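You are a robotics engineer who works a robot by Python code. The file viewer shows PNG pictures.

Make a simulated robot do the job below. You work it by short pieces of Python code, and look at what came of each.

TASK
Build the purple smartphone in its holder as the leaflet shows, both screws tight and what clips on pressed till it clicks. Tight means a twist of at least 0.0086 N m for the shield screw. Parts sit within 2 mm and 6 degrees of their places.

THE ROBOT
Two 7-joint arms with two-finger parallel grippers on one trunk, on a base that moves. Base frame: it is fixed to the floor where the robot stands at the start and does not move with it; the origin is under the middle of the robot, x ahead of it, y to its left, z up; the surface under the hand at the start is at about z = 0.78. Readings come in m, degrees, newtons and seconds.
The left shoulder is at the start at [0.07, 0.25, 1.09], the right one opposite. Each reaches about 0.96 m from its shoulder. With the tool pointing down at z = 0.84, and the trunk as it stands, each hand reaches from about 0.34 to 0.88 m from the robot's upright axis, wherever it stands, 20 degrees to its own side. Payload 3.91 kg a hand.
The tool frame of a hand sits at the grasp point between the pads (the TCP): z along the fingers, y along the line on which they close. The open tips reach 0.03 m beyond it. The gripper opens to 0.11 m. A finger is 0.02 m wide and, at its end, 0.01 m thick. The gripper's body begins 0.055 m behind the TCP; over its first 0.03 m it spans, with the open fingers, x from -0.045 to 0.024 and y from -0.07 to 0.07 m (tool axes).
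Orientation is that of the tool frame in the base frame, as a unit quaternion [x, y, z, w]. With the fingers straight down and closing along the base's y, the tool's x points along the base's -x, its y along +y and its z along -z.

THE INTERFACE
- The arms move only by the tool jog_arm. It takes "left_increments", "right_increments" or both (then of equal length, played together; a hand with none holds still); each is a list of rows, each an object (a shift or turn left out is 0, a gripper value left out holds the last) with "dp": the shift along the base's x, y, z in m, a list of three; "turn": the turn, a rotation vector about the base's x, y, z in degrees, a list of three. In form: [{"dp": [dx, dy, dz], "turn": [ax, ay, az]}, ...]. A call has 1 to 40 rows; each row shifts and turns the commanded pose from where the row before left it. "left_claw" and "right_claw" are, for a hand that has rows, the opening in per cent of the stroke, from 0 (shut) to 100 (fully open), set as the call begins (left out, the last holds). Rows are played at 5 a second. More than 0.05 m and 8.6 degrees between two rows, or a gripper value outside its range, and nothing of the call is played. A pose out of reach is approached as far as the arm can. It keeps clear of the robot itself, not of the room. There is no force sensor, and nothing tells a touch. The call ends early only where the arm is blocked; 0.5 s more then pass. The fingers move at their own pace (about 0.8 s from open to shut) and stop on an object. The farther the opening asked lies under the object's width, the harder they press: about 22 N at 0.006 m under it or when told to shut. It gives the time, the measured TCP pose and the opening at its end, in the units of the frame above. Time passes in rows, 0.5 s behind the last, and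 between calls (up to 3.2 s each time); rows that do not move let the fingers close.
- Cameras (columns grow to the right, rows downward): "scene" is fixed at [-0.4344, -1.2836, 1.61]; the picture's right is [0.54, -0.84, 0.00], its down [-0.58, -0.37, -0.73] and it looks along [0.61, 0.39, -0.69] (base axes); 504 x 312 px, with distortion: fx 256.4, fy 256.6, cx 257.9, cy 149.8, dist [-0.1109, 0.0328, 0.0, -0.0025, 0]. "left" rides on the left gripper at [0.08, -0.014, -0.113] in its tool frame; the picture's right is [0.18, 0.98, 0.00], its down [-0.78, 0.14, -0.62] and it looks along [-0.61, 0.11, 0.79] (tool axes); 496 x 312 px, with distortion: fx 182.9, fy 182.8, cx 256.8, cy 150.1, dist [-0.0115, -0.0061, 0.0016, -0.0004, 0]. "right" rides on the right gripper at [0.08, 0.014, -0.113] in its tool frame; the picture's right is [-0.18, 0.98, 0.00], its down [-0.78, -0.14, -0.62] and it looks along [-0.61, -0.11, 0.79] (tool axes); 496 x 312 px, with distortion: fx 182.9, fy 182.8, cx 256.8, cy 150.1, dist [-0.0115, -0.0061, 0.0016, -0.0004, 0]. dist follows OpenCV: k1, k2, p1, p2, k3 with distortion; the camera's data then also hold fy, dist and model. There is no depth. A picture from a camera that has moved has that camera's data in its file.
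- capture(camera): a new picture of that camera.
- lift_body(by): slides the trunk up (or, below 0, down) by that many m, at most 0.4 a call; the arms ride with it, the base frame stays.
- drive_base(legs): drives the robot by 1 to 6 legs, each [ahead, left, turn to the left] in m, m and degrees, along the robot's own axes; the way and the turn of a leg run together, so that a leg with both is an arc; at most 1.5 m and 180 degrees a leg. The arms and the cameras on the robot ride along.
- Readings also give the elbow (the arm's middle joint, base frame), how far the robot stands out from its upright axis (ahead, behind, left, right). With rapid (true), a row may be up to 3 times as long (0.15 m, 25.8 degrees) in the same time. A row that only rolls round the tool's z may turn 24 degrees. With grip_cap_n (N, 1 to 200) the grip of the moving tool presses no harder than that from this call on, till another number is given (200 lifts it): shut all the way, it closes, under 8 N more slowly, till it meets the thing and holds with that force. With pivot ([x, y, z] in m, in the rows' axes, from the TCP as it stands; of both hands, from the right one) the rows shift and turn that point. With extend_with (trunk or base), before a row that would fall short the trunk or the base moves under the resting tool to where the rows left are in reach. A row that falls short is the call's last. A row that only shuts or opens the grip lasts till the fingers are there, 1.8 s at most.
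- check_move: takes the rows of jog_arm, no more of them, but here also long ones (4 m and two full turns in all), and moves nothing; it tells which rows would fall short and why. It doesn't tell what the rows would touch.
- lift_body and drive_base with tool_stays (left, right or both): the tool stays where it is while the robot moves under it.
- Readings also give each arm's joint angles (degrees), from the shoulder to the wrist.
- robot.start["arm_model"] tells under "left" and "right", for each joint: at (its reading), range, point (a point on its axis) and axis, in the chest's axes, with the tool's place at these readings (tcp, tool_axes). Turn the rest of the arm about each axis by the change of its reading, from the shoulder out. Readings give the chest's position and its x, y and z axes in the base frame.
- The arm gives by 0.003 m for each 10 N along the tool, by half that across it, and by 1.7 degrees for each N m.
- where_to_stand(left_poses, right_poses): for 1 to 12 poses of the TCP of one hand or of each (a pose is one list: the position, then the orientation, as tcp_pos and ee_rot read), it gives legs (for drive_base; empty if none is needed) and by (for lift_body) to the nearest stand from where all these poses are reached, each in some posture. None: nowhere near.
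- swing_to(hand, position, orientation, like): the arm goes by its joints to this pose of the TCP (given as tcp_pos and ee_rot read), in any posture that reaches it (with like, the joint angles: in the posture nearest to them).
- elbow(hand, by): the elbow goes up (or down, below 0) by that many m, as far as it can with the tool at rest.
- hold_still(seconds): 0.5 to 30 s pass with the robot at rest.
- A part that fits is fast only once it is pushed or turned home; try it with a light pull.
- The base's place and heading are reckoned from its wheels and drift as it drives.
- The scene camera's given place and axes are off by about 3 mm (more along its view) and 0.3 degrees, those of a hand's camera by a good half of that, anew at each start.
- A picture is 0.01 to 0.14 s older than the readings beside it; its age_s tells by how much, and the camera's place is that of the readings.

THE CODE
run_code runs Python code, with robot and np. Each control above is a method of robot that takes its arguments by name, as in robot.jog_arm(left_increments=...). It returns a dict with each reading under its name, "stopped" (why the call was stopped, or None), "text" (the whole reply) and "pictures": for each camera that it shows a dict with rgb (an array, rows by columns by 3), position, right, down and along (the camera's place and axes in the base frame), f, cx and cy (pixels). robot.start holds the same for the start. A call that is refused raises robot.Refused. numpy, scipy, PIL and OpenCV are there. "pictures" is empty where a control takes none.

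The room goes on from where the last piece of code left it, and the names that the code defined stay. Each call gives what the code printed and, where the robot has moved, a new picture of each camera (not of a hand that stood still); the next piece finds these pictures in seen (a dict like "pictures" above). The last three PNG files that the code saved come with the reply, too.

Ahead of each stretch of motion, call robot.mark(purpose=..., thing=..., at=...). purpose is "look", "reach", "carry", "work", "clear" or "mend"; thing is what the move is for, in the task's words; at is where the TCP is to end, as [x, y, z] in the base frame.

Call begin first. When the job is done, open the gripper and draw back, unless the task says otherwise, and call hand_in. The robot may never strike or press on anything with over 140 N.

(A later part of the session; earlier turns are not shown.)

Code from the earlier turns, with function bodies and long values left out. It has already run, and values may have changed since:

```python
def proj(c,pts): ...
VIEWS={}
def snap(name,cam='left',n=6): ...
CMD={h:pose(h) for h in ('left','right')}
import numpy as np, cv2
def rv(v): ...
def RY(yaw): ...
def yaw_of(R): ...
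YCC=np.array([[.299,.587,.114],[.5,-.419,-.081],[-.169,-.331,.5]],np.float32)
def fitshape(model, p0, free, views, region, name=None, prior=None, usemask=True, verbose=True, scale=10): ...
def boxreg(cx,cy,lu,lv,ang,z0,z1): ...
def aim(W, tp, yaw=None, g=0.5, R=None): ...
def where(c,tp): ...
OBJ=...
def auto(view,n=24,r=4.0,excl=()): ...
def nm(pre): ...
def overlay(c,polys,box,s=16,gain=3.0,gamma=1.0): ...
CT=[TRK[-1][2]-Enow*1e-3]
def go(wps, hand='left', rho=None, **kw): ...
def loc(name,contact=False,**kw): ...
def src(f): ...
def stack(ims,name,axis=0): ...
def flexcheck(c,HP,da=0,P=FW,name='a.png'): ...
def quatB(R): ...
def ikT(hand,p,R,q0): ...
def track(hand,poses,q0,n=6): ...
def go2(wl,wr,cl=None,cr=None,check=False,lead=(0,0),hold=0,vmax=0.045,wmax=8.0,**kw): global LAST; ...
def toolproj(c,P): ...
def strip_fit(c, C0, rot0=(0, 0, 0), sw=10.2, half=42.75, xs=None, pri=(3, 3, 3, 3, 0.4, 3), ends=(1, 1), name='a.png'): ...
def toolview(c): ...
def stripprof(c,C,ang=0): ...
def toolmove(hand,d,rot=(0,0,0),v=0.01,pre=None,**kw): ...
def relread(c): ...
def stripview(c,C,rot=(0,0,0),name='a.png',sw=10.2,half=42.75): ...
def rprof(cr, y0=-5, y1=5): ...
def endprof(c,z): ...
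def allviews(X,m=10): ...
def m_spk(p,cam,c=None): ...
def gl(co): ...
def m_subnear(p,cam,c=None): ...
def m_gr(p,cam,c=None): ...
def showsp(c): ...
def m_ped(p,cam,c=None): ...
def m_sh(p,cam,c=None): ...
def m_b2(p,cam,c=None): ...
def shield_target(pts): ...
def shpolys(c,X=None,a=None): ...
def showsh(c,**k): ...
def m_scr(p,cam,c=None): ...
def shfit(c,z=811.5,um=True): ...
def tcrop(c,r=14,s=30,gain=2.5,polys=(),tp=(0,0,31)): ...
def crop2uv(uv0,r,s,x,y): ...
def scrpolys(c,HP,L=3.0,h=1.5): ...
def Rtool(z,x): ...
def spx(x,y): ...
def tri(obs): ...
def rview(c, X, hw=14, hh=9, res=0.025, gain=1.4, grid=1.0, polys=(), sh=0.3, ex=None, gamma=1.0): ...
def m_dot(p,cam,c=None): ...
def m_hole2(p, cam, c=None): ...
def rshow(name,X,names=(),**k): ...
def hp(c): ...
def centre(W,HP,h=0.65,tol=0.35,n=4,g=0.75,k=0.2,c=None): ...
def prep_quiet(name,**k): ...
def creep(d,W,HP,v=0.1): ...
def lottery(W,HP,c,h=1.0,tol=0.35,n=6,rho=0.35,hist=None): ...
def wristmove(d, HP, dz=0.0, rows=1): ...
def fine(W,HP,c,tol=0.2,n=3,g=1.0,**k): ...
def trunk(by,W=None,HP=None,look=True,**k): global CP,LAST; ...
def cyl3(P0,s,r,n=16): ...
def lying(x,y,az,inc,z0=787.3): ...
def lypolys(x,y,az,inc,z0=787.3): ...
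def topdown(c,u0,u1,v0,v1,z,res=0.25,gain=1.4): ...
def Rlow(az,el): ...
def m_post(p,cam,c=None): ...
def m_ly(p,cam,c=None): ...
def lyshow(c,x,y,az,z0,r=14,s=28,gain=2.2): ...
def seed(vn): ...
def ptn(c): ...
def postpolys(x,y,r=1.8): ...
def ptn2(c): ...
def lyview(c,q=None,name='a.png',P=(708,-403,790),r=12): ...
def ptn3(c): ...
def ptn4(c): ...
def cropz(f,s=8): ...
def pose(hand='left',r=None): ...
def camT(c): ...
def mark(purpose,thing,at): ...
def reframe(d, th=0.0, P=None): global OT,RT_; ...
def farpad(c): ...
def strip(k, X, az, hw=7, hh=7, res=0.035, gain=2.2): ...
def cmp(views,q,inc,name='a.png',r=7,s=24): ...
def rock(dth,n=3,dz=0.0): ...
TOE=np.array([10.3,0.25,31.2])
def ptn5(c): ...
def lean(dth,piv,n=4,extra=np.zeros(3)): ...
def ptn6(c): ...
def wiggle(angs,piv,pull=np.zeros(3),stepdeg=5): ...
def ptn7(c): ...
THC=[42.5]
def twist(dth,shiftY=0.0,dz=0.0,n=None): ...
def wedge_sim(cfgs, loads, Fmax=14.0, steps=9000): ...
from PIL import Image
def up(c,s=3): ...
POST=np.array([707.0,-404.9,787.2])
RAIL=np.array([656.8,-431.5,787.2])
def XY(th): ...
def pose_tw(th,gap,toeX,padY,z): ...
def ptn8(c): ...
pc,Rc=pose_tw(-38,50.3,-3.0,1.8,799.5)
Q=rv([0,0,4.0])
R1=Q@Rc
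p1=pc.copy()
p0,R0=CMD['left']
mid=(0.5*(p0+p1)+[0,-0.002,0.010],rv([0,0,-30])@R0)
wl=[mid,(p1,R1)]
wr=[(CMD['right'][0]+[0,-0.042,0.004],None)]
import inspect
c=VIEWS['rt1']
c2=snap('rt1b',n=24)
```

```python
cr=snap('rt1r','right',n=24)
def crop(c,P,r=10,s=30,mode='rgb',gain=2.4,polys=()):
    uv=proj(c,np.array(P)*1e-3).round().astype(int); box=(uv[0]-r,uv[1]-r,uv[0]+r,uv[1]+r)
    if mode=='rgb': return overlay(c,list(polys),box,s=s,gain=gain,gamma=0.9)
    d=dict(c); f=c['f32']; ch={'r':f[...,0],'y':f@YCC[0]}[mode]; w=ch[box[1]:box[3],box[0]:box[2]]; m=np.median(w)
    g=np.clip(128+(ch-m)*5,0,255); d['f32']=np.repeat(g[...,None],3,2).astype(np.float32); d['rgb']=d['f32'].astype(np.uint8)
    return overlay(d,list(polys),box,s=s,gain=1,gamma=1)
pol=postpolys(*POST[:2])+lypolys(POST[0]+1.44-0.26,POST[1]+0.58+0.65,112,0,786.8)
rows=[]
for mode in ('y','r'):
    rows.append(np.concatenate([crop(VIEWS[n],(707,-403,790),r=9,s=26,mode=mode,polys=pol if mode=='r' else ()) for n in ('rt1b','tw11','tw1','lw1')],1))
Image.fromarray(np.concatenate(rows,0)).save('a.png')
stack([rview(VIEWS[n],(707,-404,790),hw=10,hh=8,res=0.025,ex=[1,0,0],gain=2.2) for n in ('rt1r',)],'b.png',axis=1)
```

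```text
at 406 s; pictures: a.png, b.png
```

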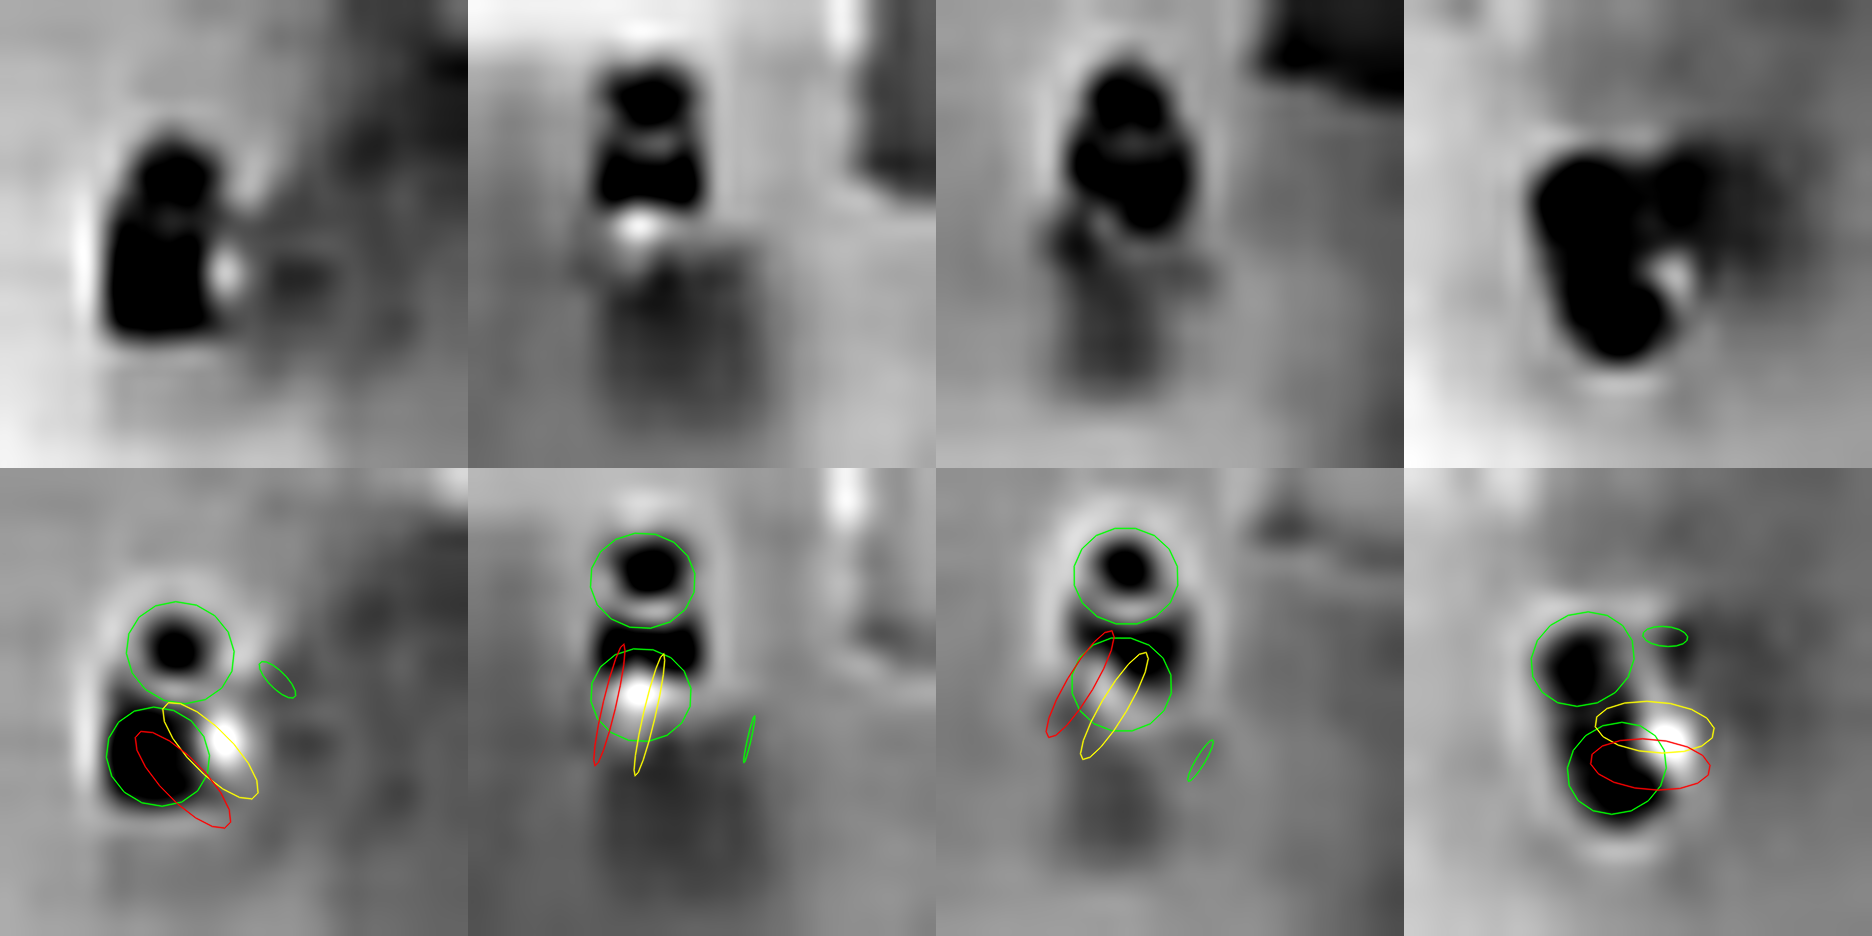

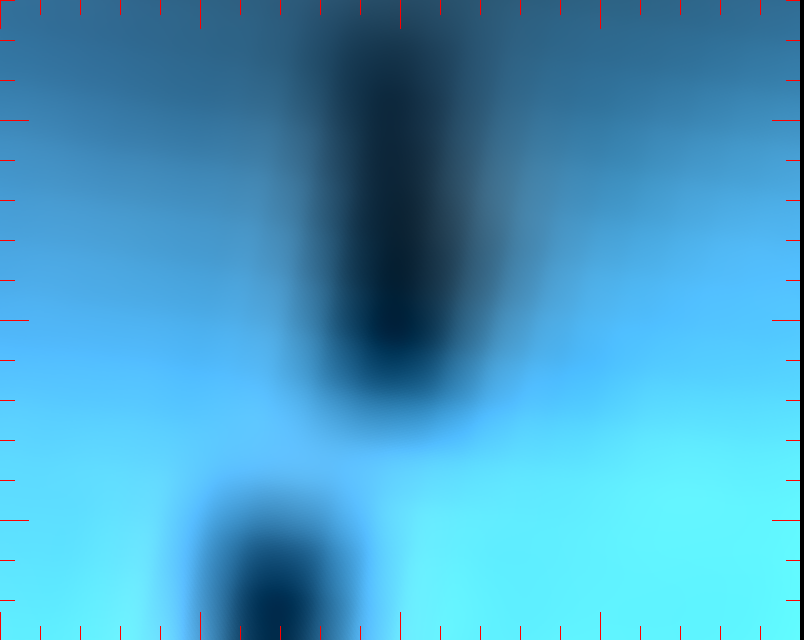

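```python
c=VIEWS['rt1']
POST=np.array([706.85,-404.8,787.2]); RAIL=np.array([656.4,-431.4,787.2])
p,R=pose_tw(-33.8,50.2,-4.7,2.7,787.8)
W=p*1e3+R@np.array(TOE,float)
p,Rr=aim(W,TOE,R=R); p0=CMD['left'][0]
mark('mend','screw jammed in its post',p)
go([(p+[0,0,0.009],Rr,0.005),(p,Rr,0.004)],rho=0.4,quiet=True)
c=loc('rt2'); ptn8(c)
lyview(c,dict(x=POST[0]+1.44-0.26,y=POST[1]+0.58+0.65,az=112),P=(706,-402,790),r=12)
```

```text
pose [ 682.4  -415.45  819.77] sd [0.06 0.08 0.1 ] n 22 rms px 0.20 d_read [ 0.76 -1.07 -0.22  0.05 -0.02  0.17] bad []
  act-cmd [ 0.34 -0.55  0.76] deg [0.09 0.05 0.22] yaw 146.41 tool z [-0.001   0.0029 -1.    ] TIP [ 682.37 -415.37  789.77]
  off-mean [ 0.14 -0.41  0.8 ]
theta -33.59 | toe X -4.25  pad1 Y 2.36 | heel-rail 2.46  pad2 Y rel rail 2.53 | z1 788.59 z2 788.55 gap 0.0499 tz [-0.001   0.0029] off [ 0.1 -0.4  0.8] q7 49.3
at 407 s; pictures: scene, left, a.png
```

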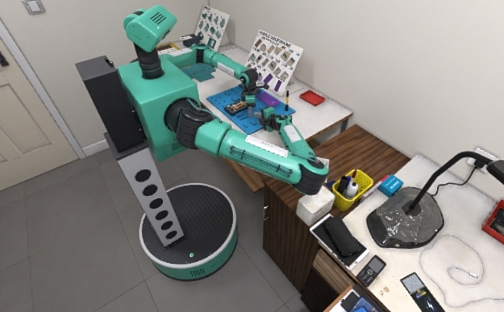

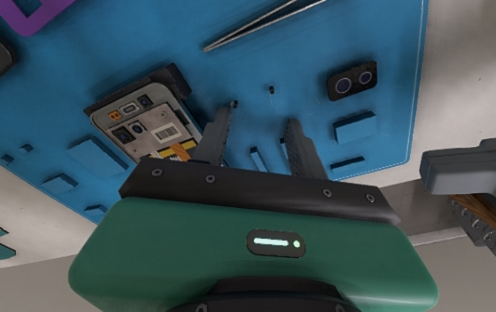

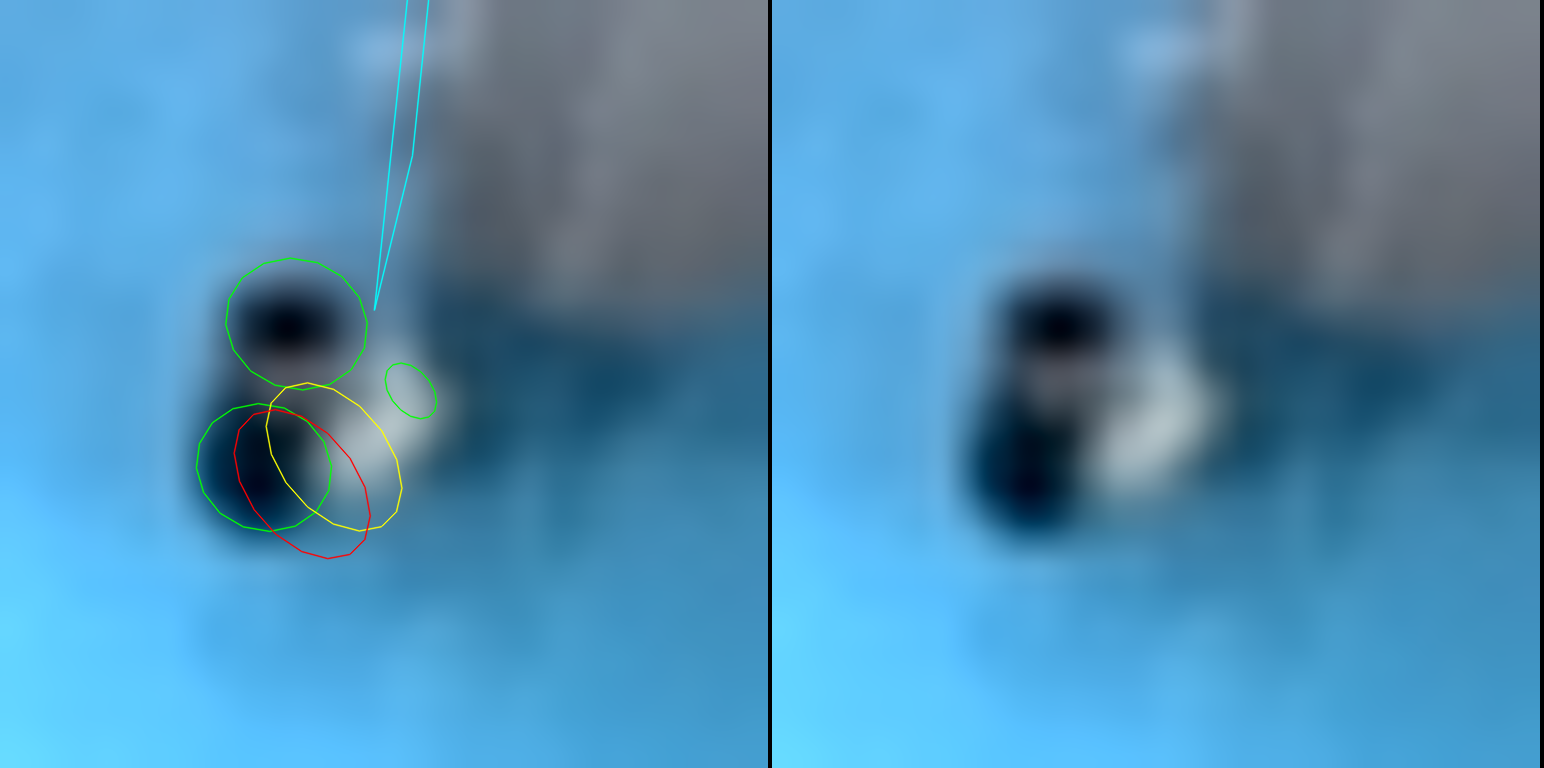

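```python
X_=VIEWS['rt2']['Rt'][:,0]; THC[0]=float(np.degrees(np.arctan2(X_[1],X_[0]))); print(THC)
QS=dict(x=POST[0]+1.44-0.26,y=POST[1]+0.58+0.65,az=110)
def twist2(dth,dX=0.0,dY=0.0,dz=0.0,n=None,claw=None,**kw):
    p0,R0=CMD['left']; X=R0[:,0]*[1,1,0]; Y=np.array([-X[1],X[0],0]); n=n or max(1,int(np.ceil(abs(dth)/1.2))); wps=[]
    pz=p0+[0,0,dz*1e-3]
    if dz: wps.append((pz,R0))
    for k in range(1,n+1): wps.append((pz+(X*dX+Y*dY)*1e-3*k/n,rv([0,0,dth*k/n])@R0))
    go(wps,quiet=True,claw=claw,**kw); THC[0]+=dth
    c=prep_quiet(nm('rt'),contact=True,search=0.004); ptn8(c)
    X=c['R'][:,0]; th=np.degrees(np.arctan2(X[1],X[0])); Xr=c['Rt'][:,0]; thr=np.degrees(np.arctan2(Xr[1],Xr[0]))
    o=c['off']; Xh,Yh=XY(th)
    print('commanded %.1f  reading %.2f  vs mat %.2f  -> held back %.2f deg ~ %.0f N'%(THC[0],thr,th,thr-THC[0],(thr-THC[0])*11),'lag X %.1f Y %.1f z %.1f'%(o@Xh,o@Yh,o[2]),'dread',((c['p']-c['tcp'])*1e3).round(1))
    return c
mark('mend','screw jammed in its post',CMD['left'][0]+[0,0,-0.002])
c=twist2(-7.0,dz=-2.2)
lyview(c,QS,P=(706,-402,790),r=12)
```

```text
[-33.79655623408275]
theta -39.38 | toe X -1.43  pad1 Y 1.24 | heel-rail 0.09  pad2 Y rel rail 3.81 | z1 786.95 z2 786.87 gap 0.05 tz [ 0.0025 -0.0017] off [ 0.5 -0.3  1.3] q7 43.4
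commanded -40.8  reading -39.38  vs mat -39.38  -> held back 1.41 deg ~ 16 N lag X 0.6 Y 0.1 z 1.3 dread [ 1.2 -0.2  0.1]
at 409 s; pictures: scene, left, a.png
```

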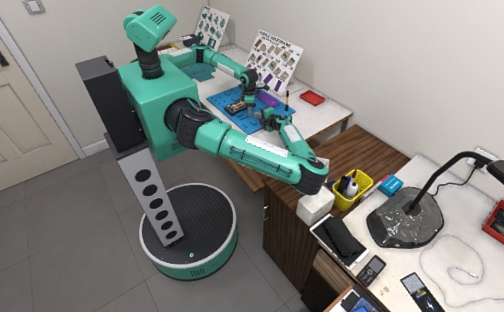

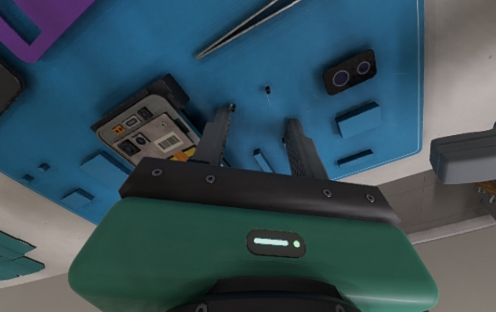

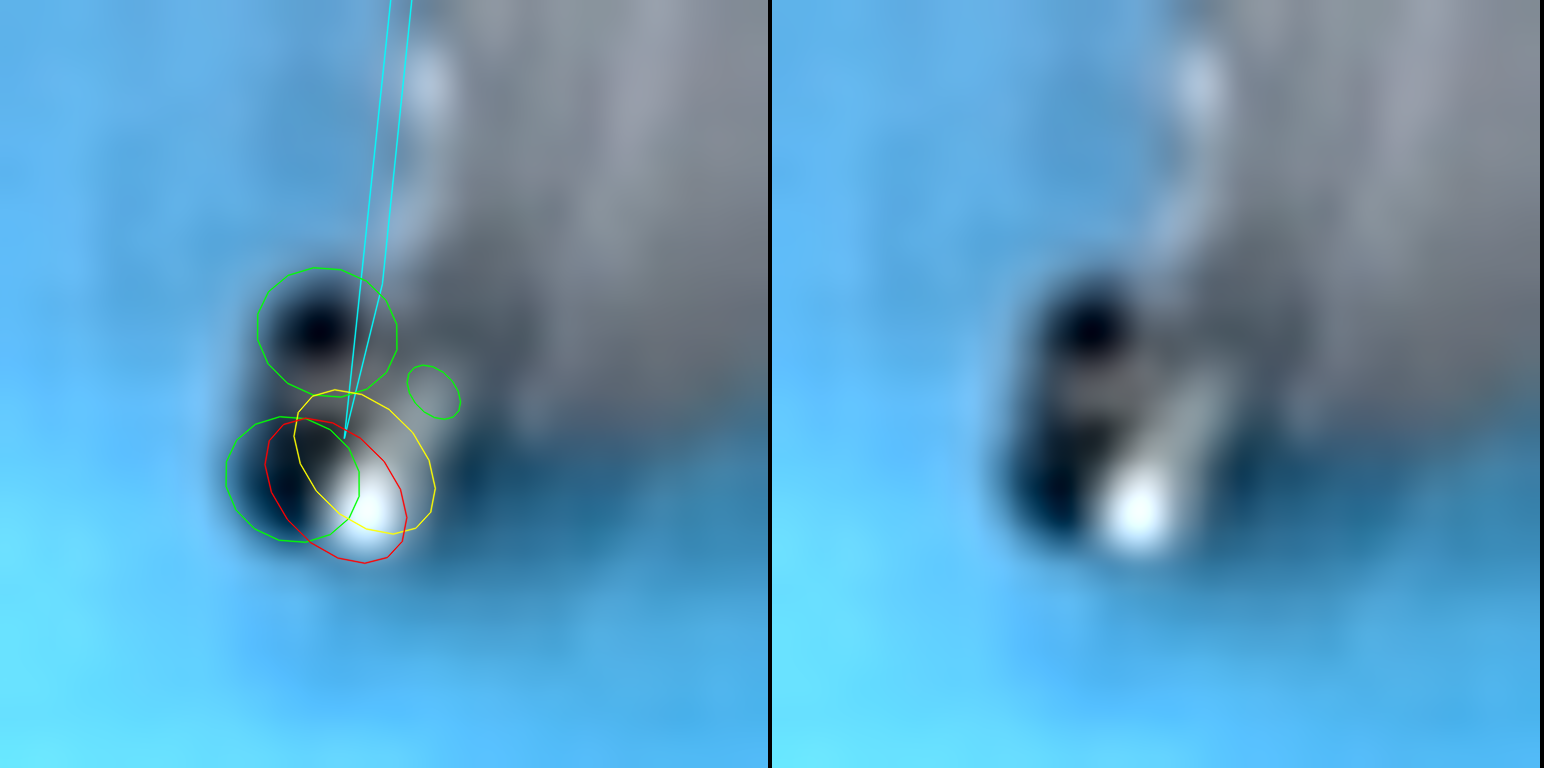

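```python
c=twist2(-1.5,dX=0.5,dz=-0.6,claw=48.1)
cr=snap(nm('rr'),'right',n=12)
lyview(c,QS,P=(706,-402,790),r=12)
```

```text
theta -39.88 | toe X -1.01  pad1 Y 2.18 | heel-rail 0.05  pad2 Y rel rail 3.64 | z1 786.89 z2 786.83 gap 0.0513 tz [ 0.0014 -0.0005] off [0.6 0.1 1.8] q7 42.9
commanded -42.3  reading -39.95  vs mat -39.88  -> held back 2.34 deg ~ 26 N lag X 0.4 Y 0.5 z 1.8 dread [ 1.2 -0.4  0.1]
at 410 s; pictures: scene, a.png
```

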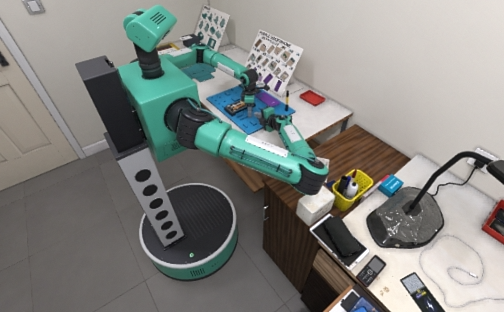

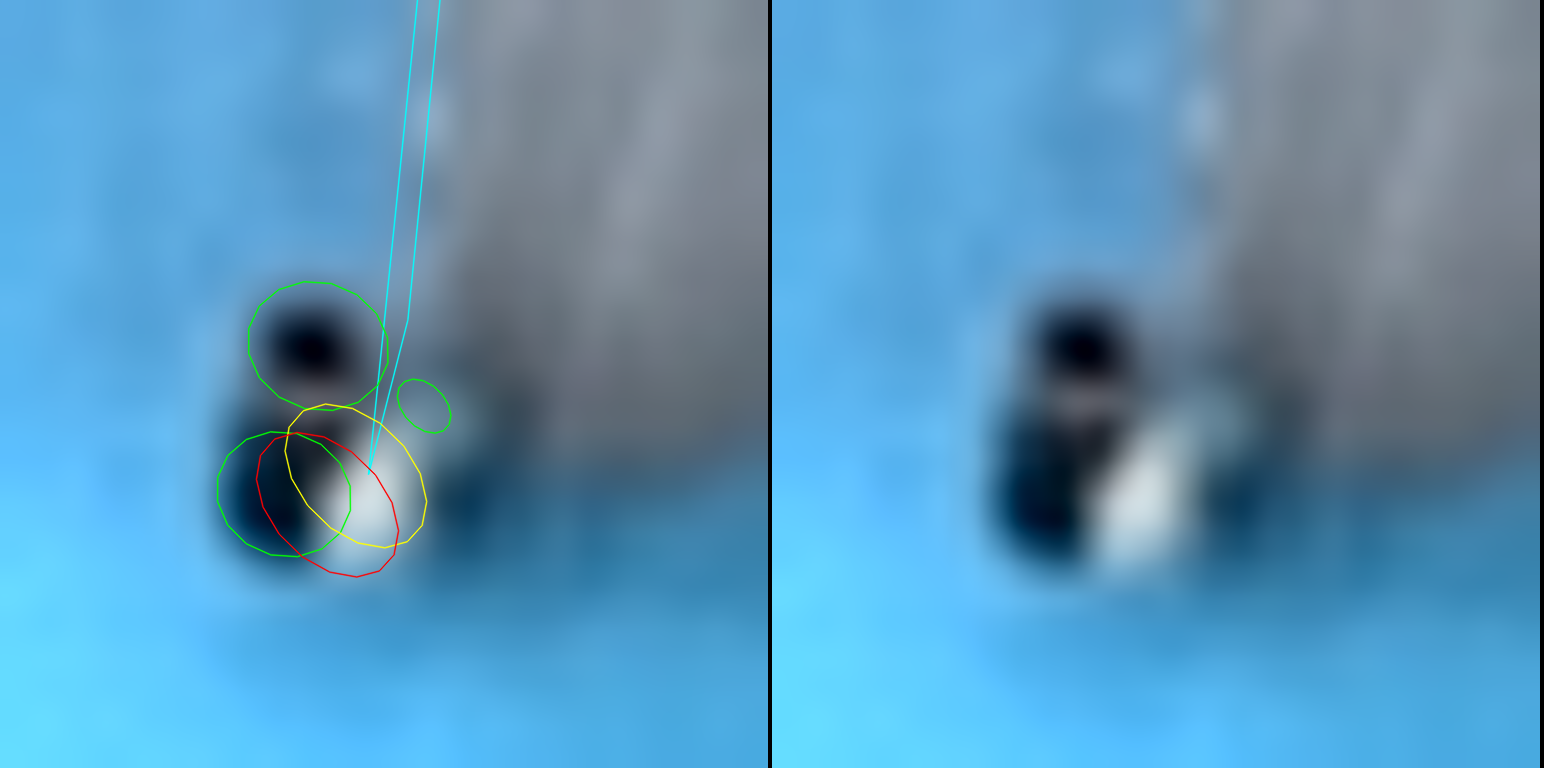

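```python
c=twist2(-2.2,dX=0.5,dz=-0.8)
lyview(c,QS,P=(706,-402,790),r=12)
```

```text
theta -40.71 | toe X -0.31  pad1 Y 2.48 | heel-rail -0.01  pad2 Y rel rail 3.65 | z1 786.81 z2 786.77 gap 0.0519 tz [0.0002 0.0013] off [0.6 0.3 2.6] q7 41.9
commanded -44.5  reading -40.82  vs mat -40.71  -> held back 3.68 deg ~ 40 N lag X 0.3 Y 0.6 z 2.6 dread [ 1.4 -0.9 -0.6]
at 411 s; pictures: scene, a.png
```

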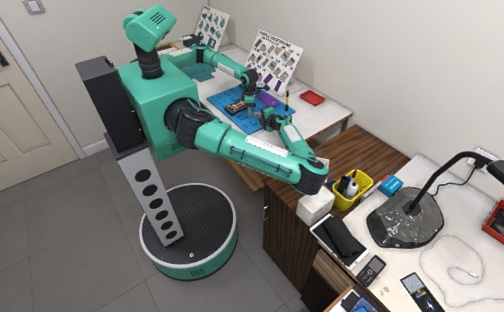

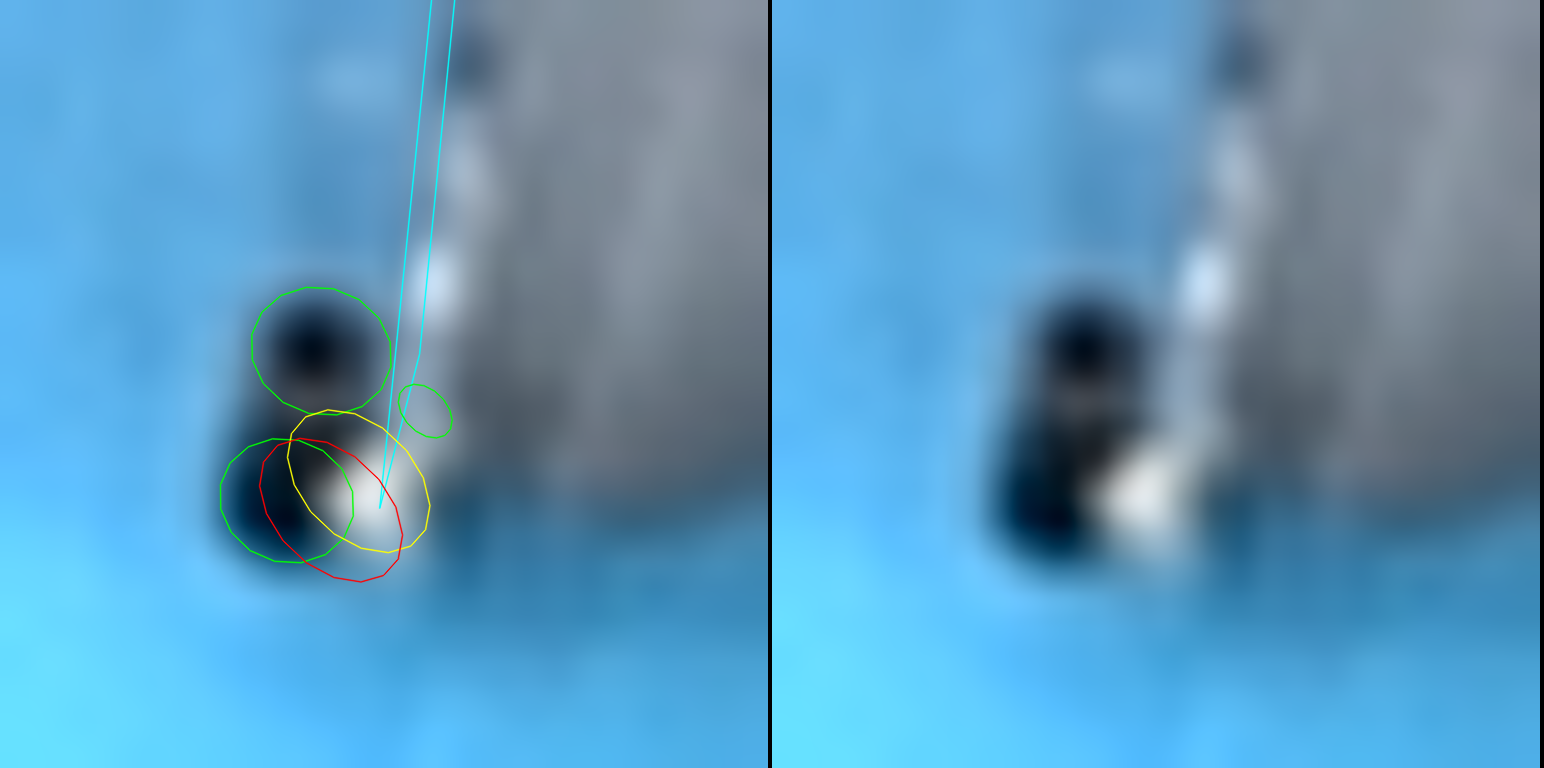

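```python
c=twist2(-2.2,dX=0.5,dY=0.3,dz=-0.6)
lyview(c,QS,P=(706,-402,790),r=12)
```

```text
theta -42.32 | toe X 1.18  pad1 Y 3.12 | heel-rail -0.03  pad2 Y rel rail 3.55 | z1 786.84 z2 786.85 gap 0.0532 tz [-0.0002 -0.0001] off [0.9 0.1 3.2] q7 40.2
commanded -46.7  reading -42.41  vs mat -42.32  -> held back 4.29 deg ~ 47 N lag X 0.6 Y 0.6 z 3.2 dread [-0.7 -1.   0.1]
at 412 s; pictures: scene, a.png
```

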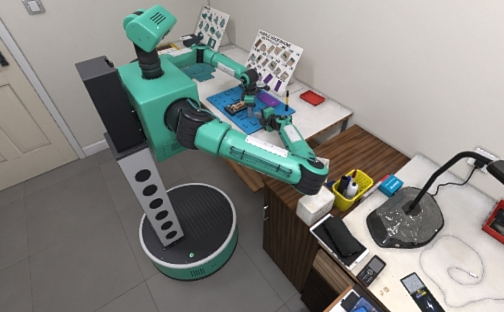

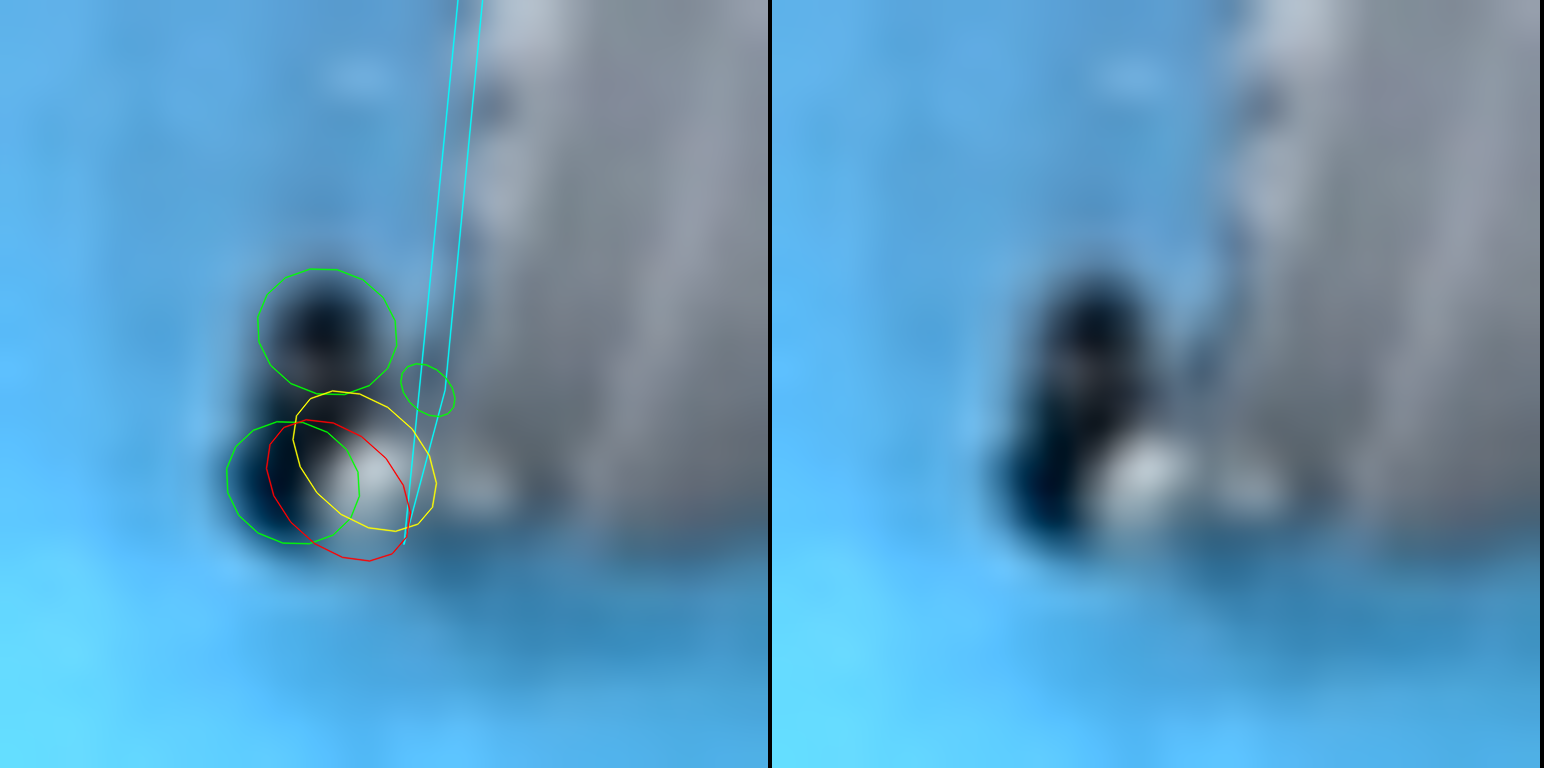

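```python
c=twist2(-2.0,dX=0.9,dY=0.0)
lyview(c,QS,P=(707,-402,790),r=12)
```

```text
theta -43.90 | toe X 2.64  pad1 Y 2.60 | heel-rail -0.05  pad2 Y rel rail 3.75 | z1 786.81 z2 786.78 gap 0.053 tz [0.0005 0.    ] off [ 0.6 -0.   3.2] q7 38.5
commanded -48.7  reading -44.16  vs mat -43.90  -> held back 4.54 deg ~ 50 N lag X 0.5 Y 0.4 z 3.2 dread [ 0.1 -0.4 -0.6]
at 413 s; pictures: scene, a.png
```

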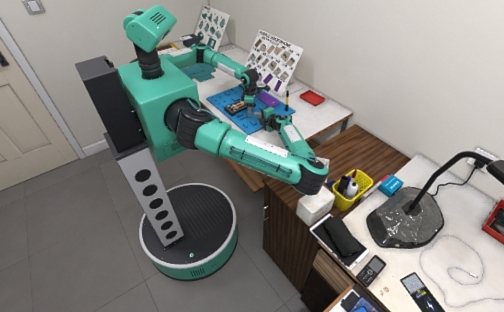

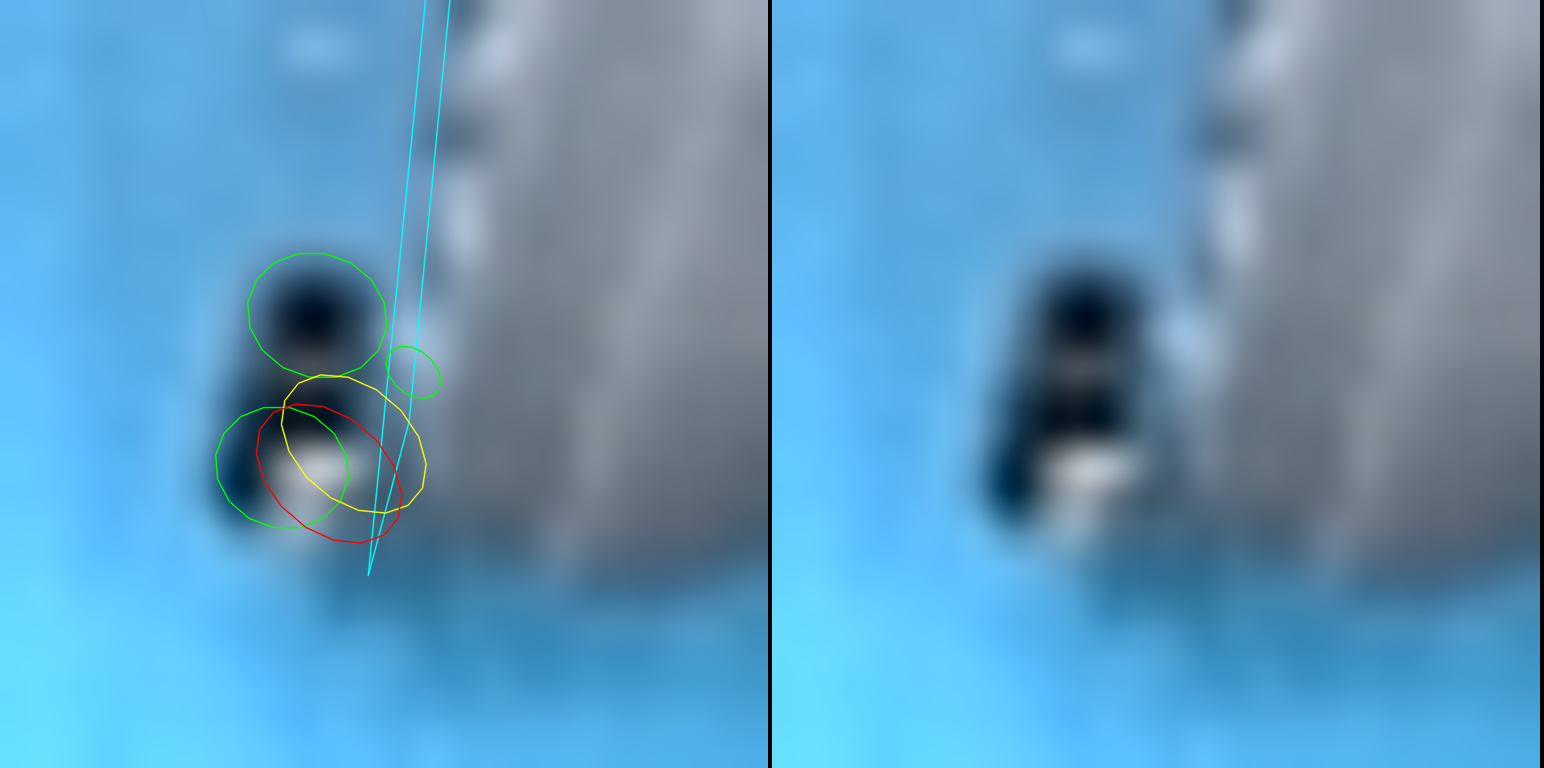

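```python
c=twist2(-1.8,dX=0.9,dY=0.0)
lyview(c,QS,P=(707.5,-403,790),r=12)
```

```text
theta -44.82 | toe X 3.34  pad1 Y 2.50 | heel-rail -0.22  pad2 Y rel rail 3.83 | z1 786.79 z2 786.77 gap 0.0531 tz [0.0001 0.0006] off [0.2 0.3 3.2] q7 37.6
commanded -50.5  reading -44.99  vs mat -44.82  -> held back 5.51 deg ~ 61 N lag X -0.1 Y 0.4 z 3.2 dread [ 0.2 -0.4 -0.6]
at 414 s; pictures: scene, a.png
```

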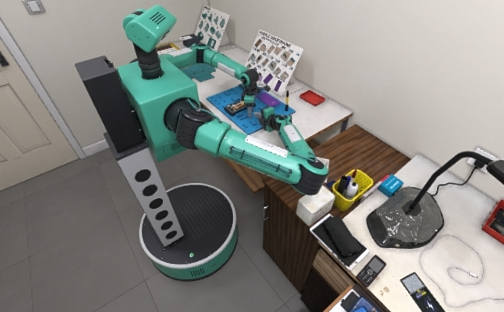

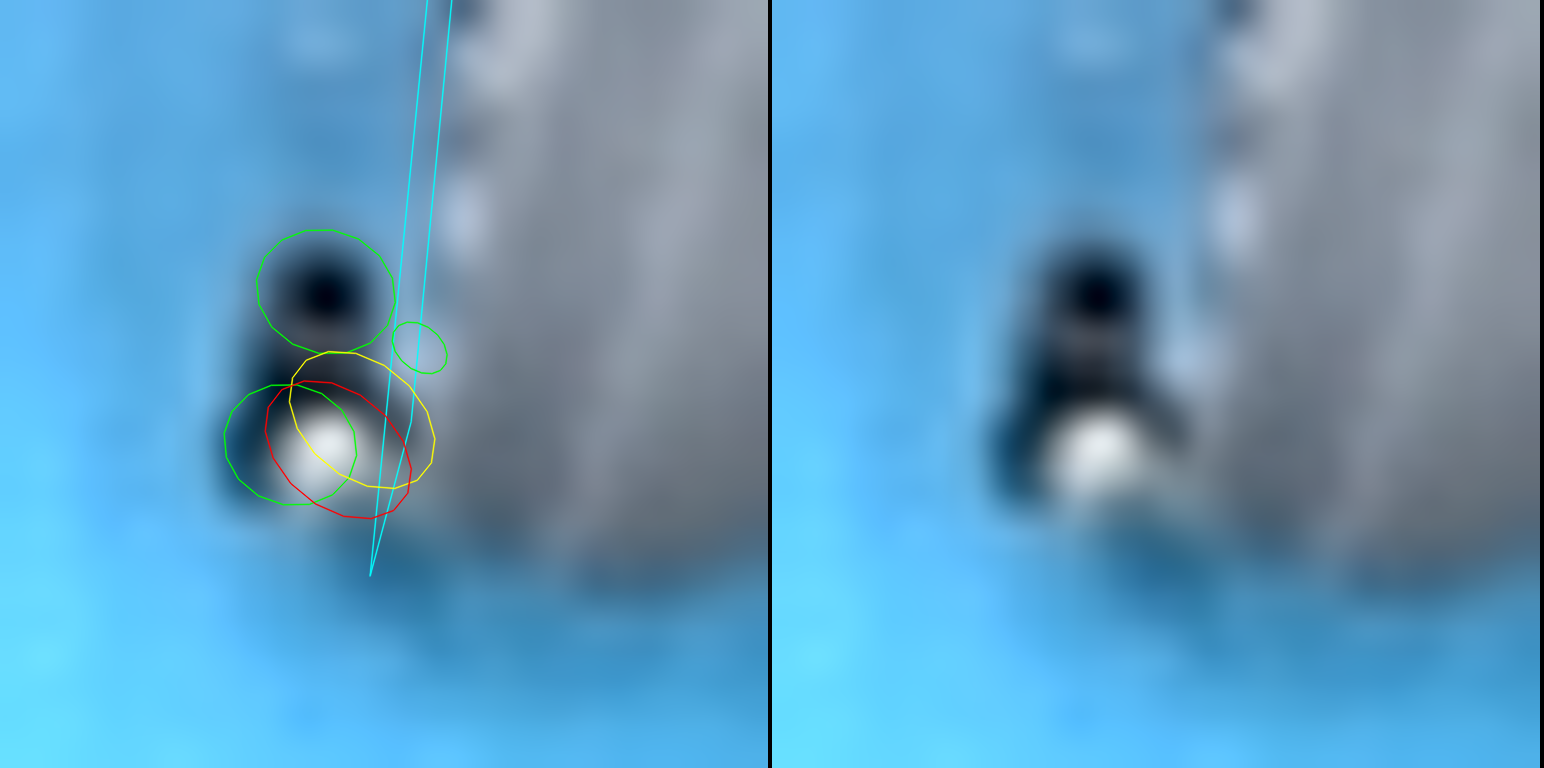

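```python
c=twist2(-1.5,dX=0.7,dY=0.0,dz=-0.4)
lyview(c,QS,P=(708,-403.5,790),r=12)
```

```text
theta -51.29 | toe X 8.86  pad1 Y 4.42 | heel-rail -0.94  pad2 Y rel rail 5.22 | z1 786.89 z2 786.70 gap 0.0552 tz [ 0.0054 -0.0061] off [ 2.5 -0.2  3.6] q7 31.0
commanded -52.0  reading -51.44  vs mat -51.29  -> held back 0.56 deg ~ 6 N lag X 1.7 Y 1.8 z 3.6 dread [ 0.3 -1.4  0.1]
at 418 s; pictures: scene, left, a.png
```

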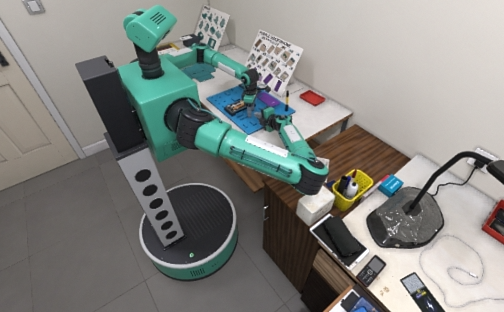

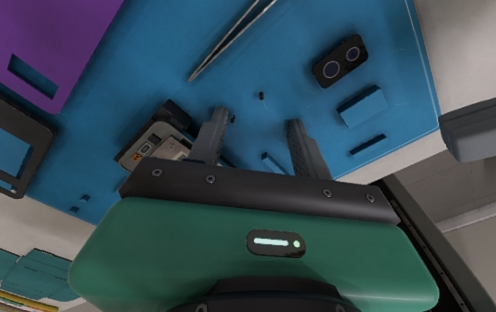

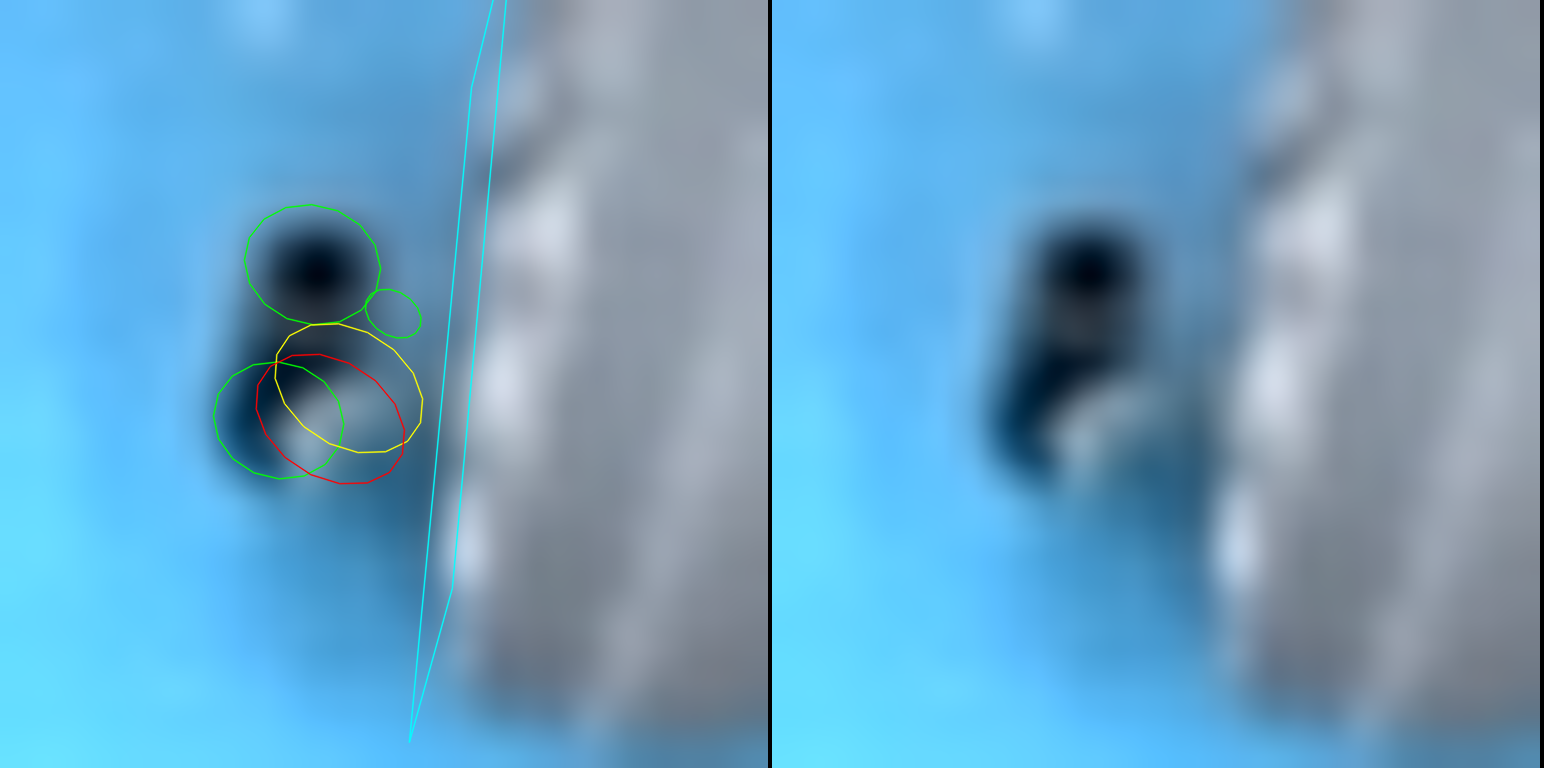

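```python
c0=c; print([k for k in VIEWS if k.startswith('rt')][-3:])
c2=snap('rtz',n=30); 
for k in ('position','right','down','along','p','R'): c2[k]=c0[k]
cr=snap('rtzr','right',n=30)
P=(708,-403.8,789.5)
pol=postpolys(*POST[:2])
row=[crop(c2,P,r=8,s=40,mode='rgb',gain=2.6),crop(c2,P,r=8,s=40,mode='y'),crop(c2,P,r=8,s=40,mode='r',polys=pol)]
Image.fromarray(np.concatenate(row,1)).save('a.png')
stack([rview(cr,(707,-404,790),hw=12,hh=8,res=0.025,ex=[1,0,0],gain=2.2),topdown(c2,698,718,-414,-394,789,res=0.031,gain=2.6)[:640]],'b.png',axis=1)
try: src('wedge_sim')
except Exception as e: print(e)
```

```text
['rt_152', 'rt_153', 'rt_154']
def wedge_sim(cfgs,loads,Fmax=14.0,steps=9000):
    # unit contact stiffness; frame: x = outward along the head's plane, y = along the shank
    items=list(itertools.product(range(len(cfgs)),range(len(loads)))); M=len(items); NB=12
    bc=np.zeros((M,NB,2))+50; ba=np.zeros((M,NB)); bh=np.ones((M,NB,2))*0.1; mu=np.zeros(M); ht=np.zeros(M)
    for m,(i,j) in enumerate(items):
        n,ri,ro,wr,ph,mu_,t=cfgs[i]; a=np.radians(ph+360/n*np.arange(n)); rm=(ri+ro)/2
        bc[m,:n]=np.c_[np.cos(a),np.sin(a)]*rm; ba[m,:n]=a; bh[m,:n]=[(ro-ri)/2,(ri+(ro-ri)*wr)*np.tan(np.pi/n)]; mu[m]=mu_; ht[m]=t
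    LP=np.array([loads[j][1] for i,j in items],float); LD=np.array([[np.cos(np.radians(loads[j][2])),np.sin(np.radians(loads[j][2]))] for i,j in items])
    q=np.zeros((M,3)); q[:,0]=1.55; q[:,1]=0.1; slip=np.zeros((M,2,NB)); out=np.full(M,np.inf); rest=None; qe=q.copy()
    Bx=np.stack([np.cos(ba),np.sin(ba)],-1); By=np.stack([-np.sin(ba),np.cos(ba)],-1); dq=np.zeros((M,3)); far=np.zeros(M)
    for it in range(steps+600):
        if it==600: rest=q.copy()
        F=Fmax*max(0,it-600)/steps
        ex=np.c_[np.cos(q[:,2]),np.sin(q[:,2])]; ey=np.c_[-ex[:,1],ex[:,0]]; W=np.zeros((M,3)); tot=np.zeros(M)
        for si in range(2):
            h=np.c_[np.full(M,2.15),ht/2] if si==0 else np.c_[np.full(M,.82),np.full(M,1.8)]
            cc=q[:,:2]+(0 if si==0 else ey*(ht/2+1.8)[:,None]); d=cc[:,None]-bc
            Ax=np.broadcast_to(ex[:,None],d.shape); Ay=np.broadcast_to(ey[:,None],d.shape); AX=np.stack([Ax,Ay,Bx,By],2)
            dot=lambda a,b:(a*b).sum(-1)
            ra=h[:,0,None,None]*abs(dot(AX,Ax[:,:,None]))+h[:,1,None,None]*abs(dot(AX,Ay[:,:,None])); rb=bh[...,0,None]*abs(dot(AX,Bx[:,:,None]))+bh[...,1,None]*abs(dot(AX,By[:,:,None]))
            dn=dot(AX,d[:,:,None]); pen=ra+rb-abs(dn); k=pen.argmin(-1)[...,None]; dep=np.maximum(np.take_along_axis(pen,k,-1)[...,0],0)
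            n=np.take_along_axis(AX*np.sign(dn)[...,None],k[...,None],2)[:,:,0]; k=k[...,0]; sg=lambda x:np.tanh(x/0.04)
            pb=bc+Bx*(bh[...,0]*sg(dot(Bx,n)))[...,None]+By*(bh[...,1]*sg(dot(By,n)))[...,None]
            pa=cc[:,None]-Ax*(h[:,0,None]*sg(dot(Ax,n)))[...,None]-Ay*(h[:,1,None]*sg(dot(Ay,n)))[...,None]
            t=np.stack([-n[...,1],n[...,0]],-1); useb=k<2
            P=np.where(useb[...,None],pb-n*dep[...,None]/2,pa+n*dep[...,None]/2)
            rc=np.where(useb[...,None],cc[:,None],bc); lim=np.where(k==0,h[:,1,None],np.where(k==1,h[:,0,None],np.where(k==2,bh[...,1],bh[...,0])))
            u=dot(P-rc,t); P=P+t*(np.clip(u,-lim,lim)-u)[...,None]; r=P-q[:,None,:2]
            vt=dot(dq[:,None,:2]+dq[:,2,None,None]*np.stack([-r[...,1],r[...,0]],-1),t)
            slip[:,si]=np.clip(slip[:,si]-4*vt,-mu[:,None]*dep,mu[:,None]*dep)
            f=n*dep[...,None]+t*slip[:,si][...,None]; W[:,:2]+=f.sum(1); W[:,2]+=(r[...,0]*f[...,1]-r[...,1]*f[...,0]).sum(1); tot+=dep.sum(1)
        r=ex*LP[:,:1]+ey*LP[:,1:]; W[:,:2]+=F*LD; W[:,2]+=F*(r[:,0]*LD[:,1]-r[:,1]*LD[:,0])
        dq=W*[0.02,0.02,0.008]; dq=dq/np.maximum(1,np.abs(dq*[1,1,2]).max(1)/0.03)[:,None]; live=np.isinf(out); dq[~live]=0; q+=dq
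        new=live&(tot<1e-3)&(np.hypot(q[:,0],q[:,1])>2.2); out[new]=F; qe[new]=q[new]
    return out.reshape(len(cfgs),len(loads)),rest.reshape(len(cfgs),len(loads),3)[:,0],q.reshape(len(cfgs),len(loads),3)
at 418 s; pictures: a.png, b.png
```

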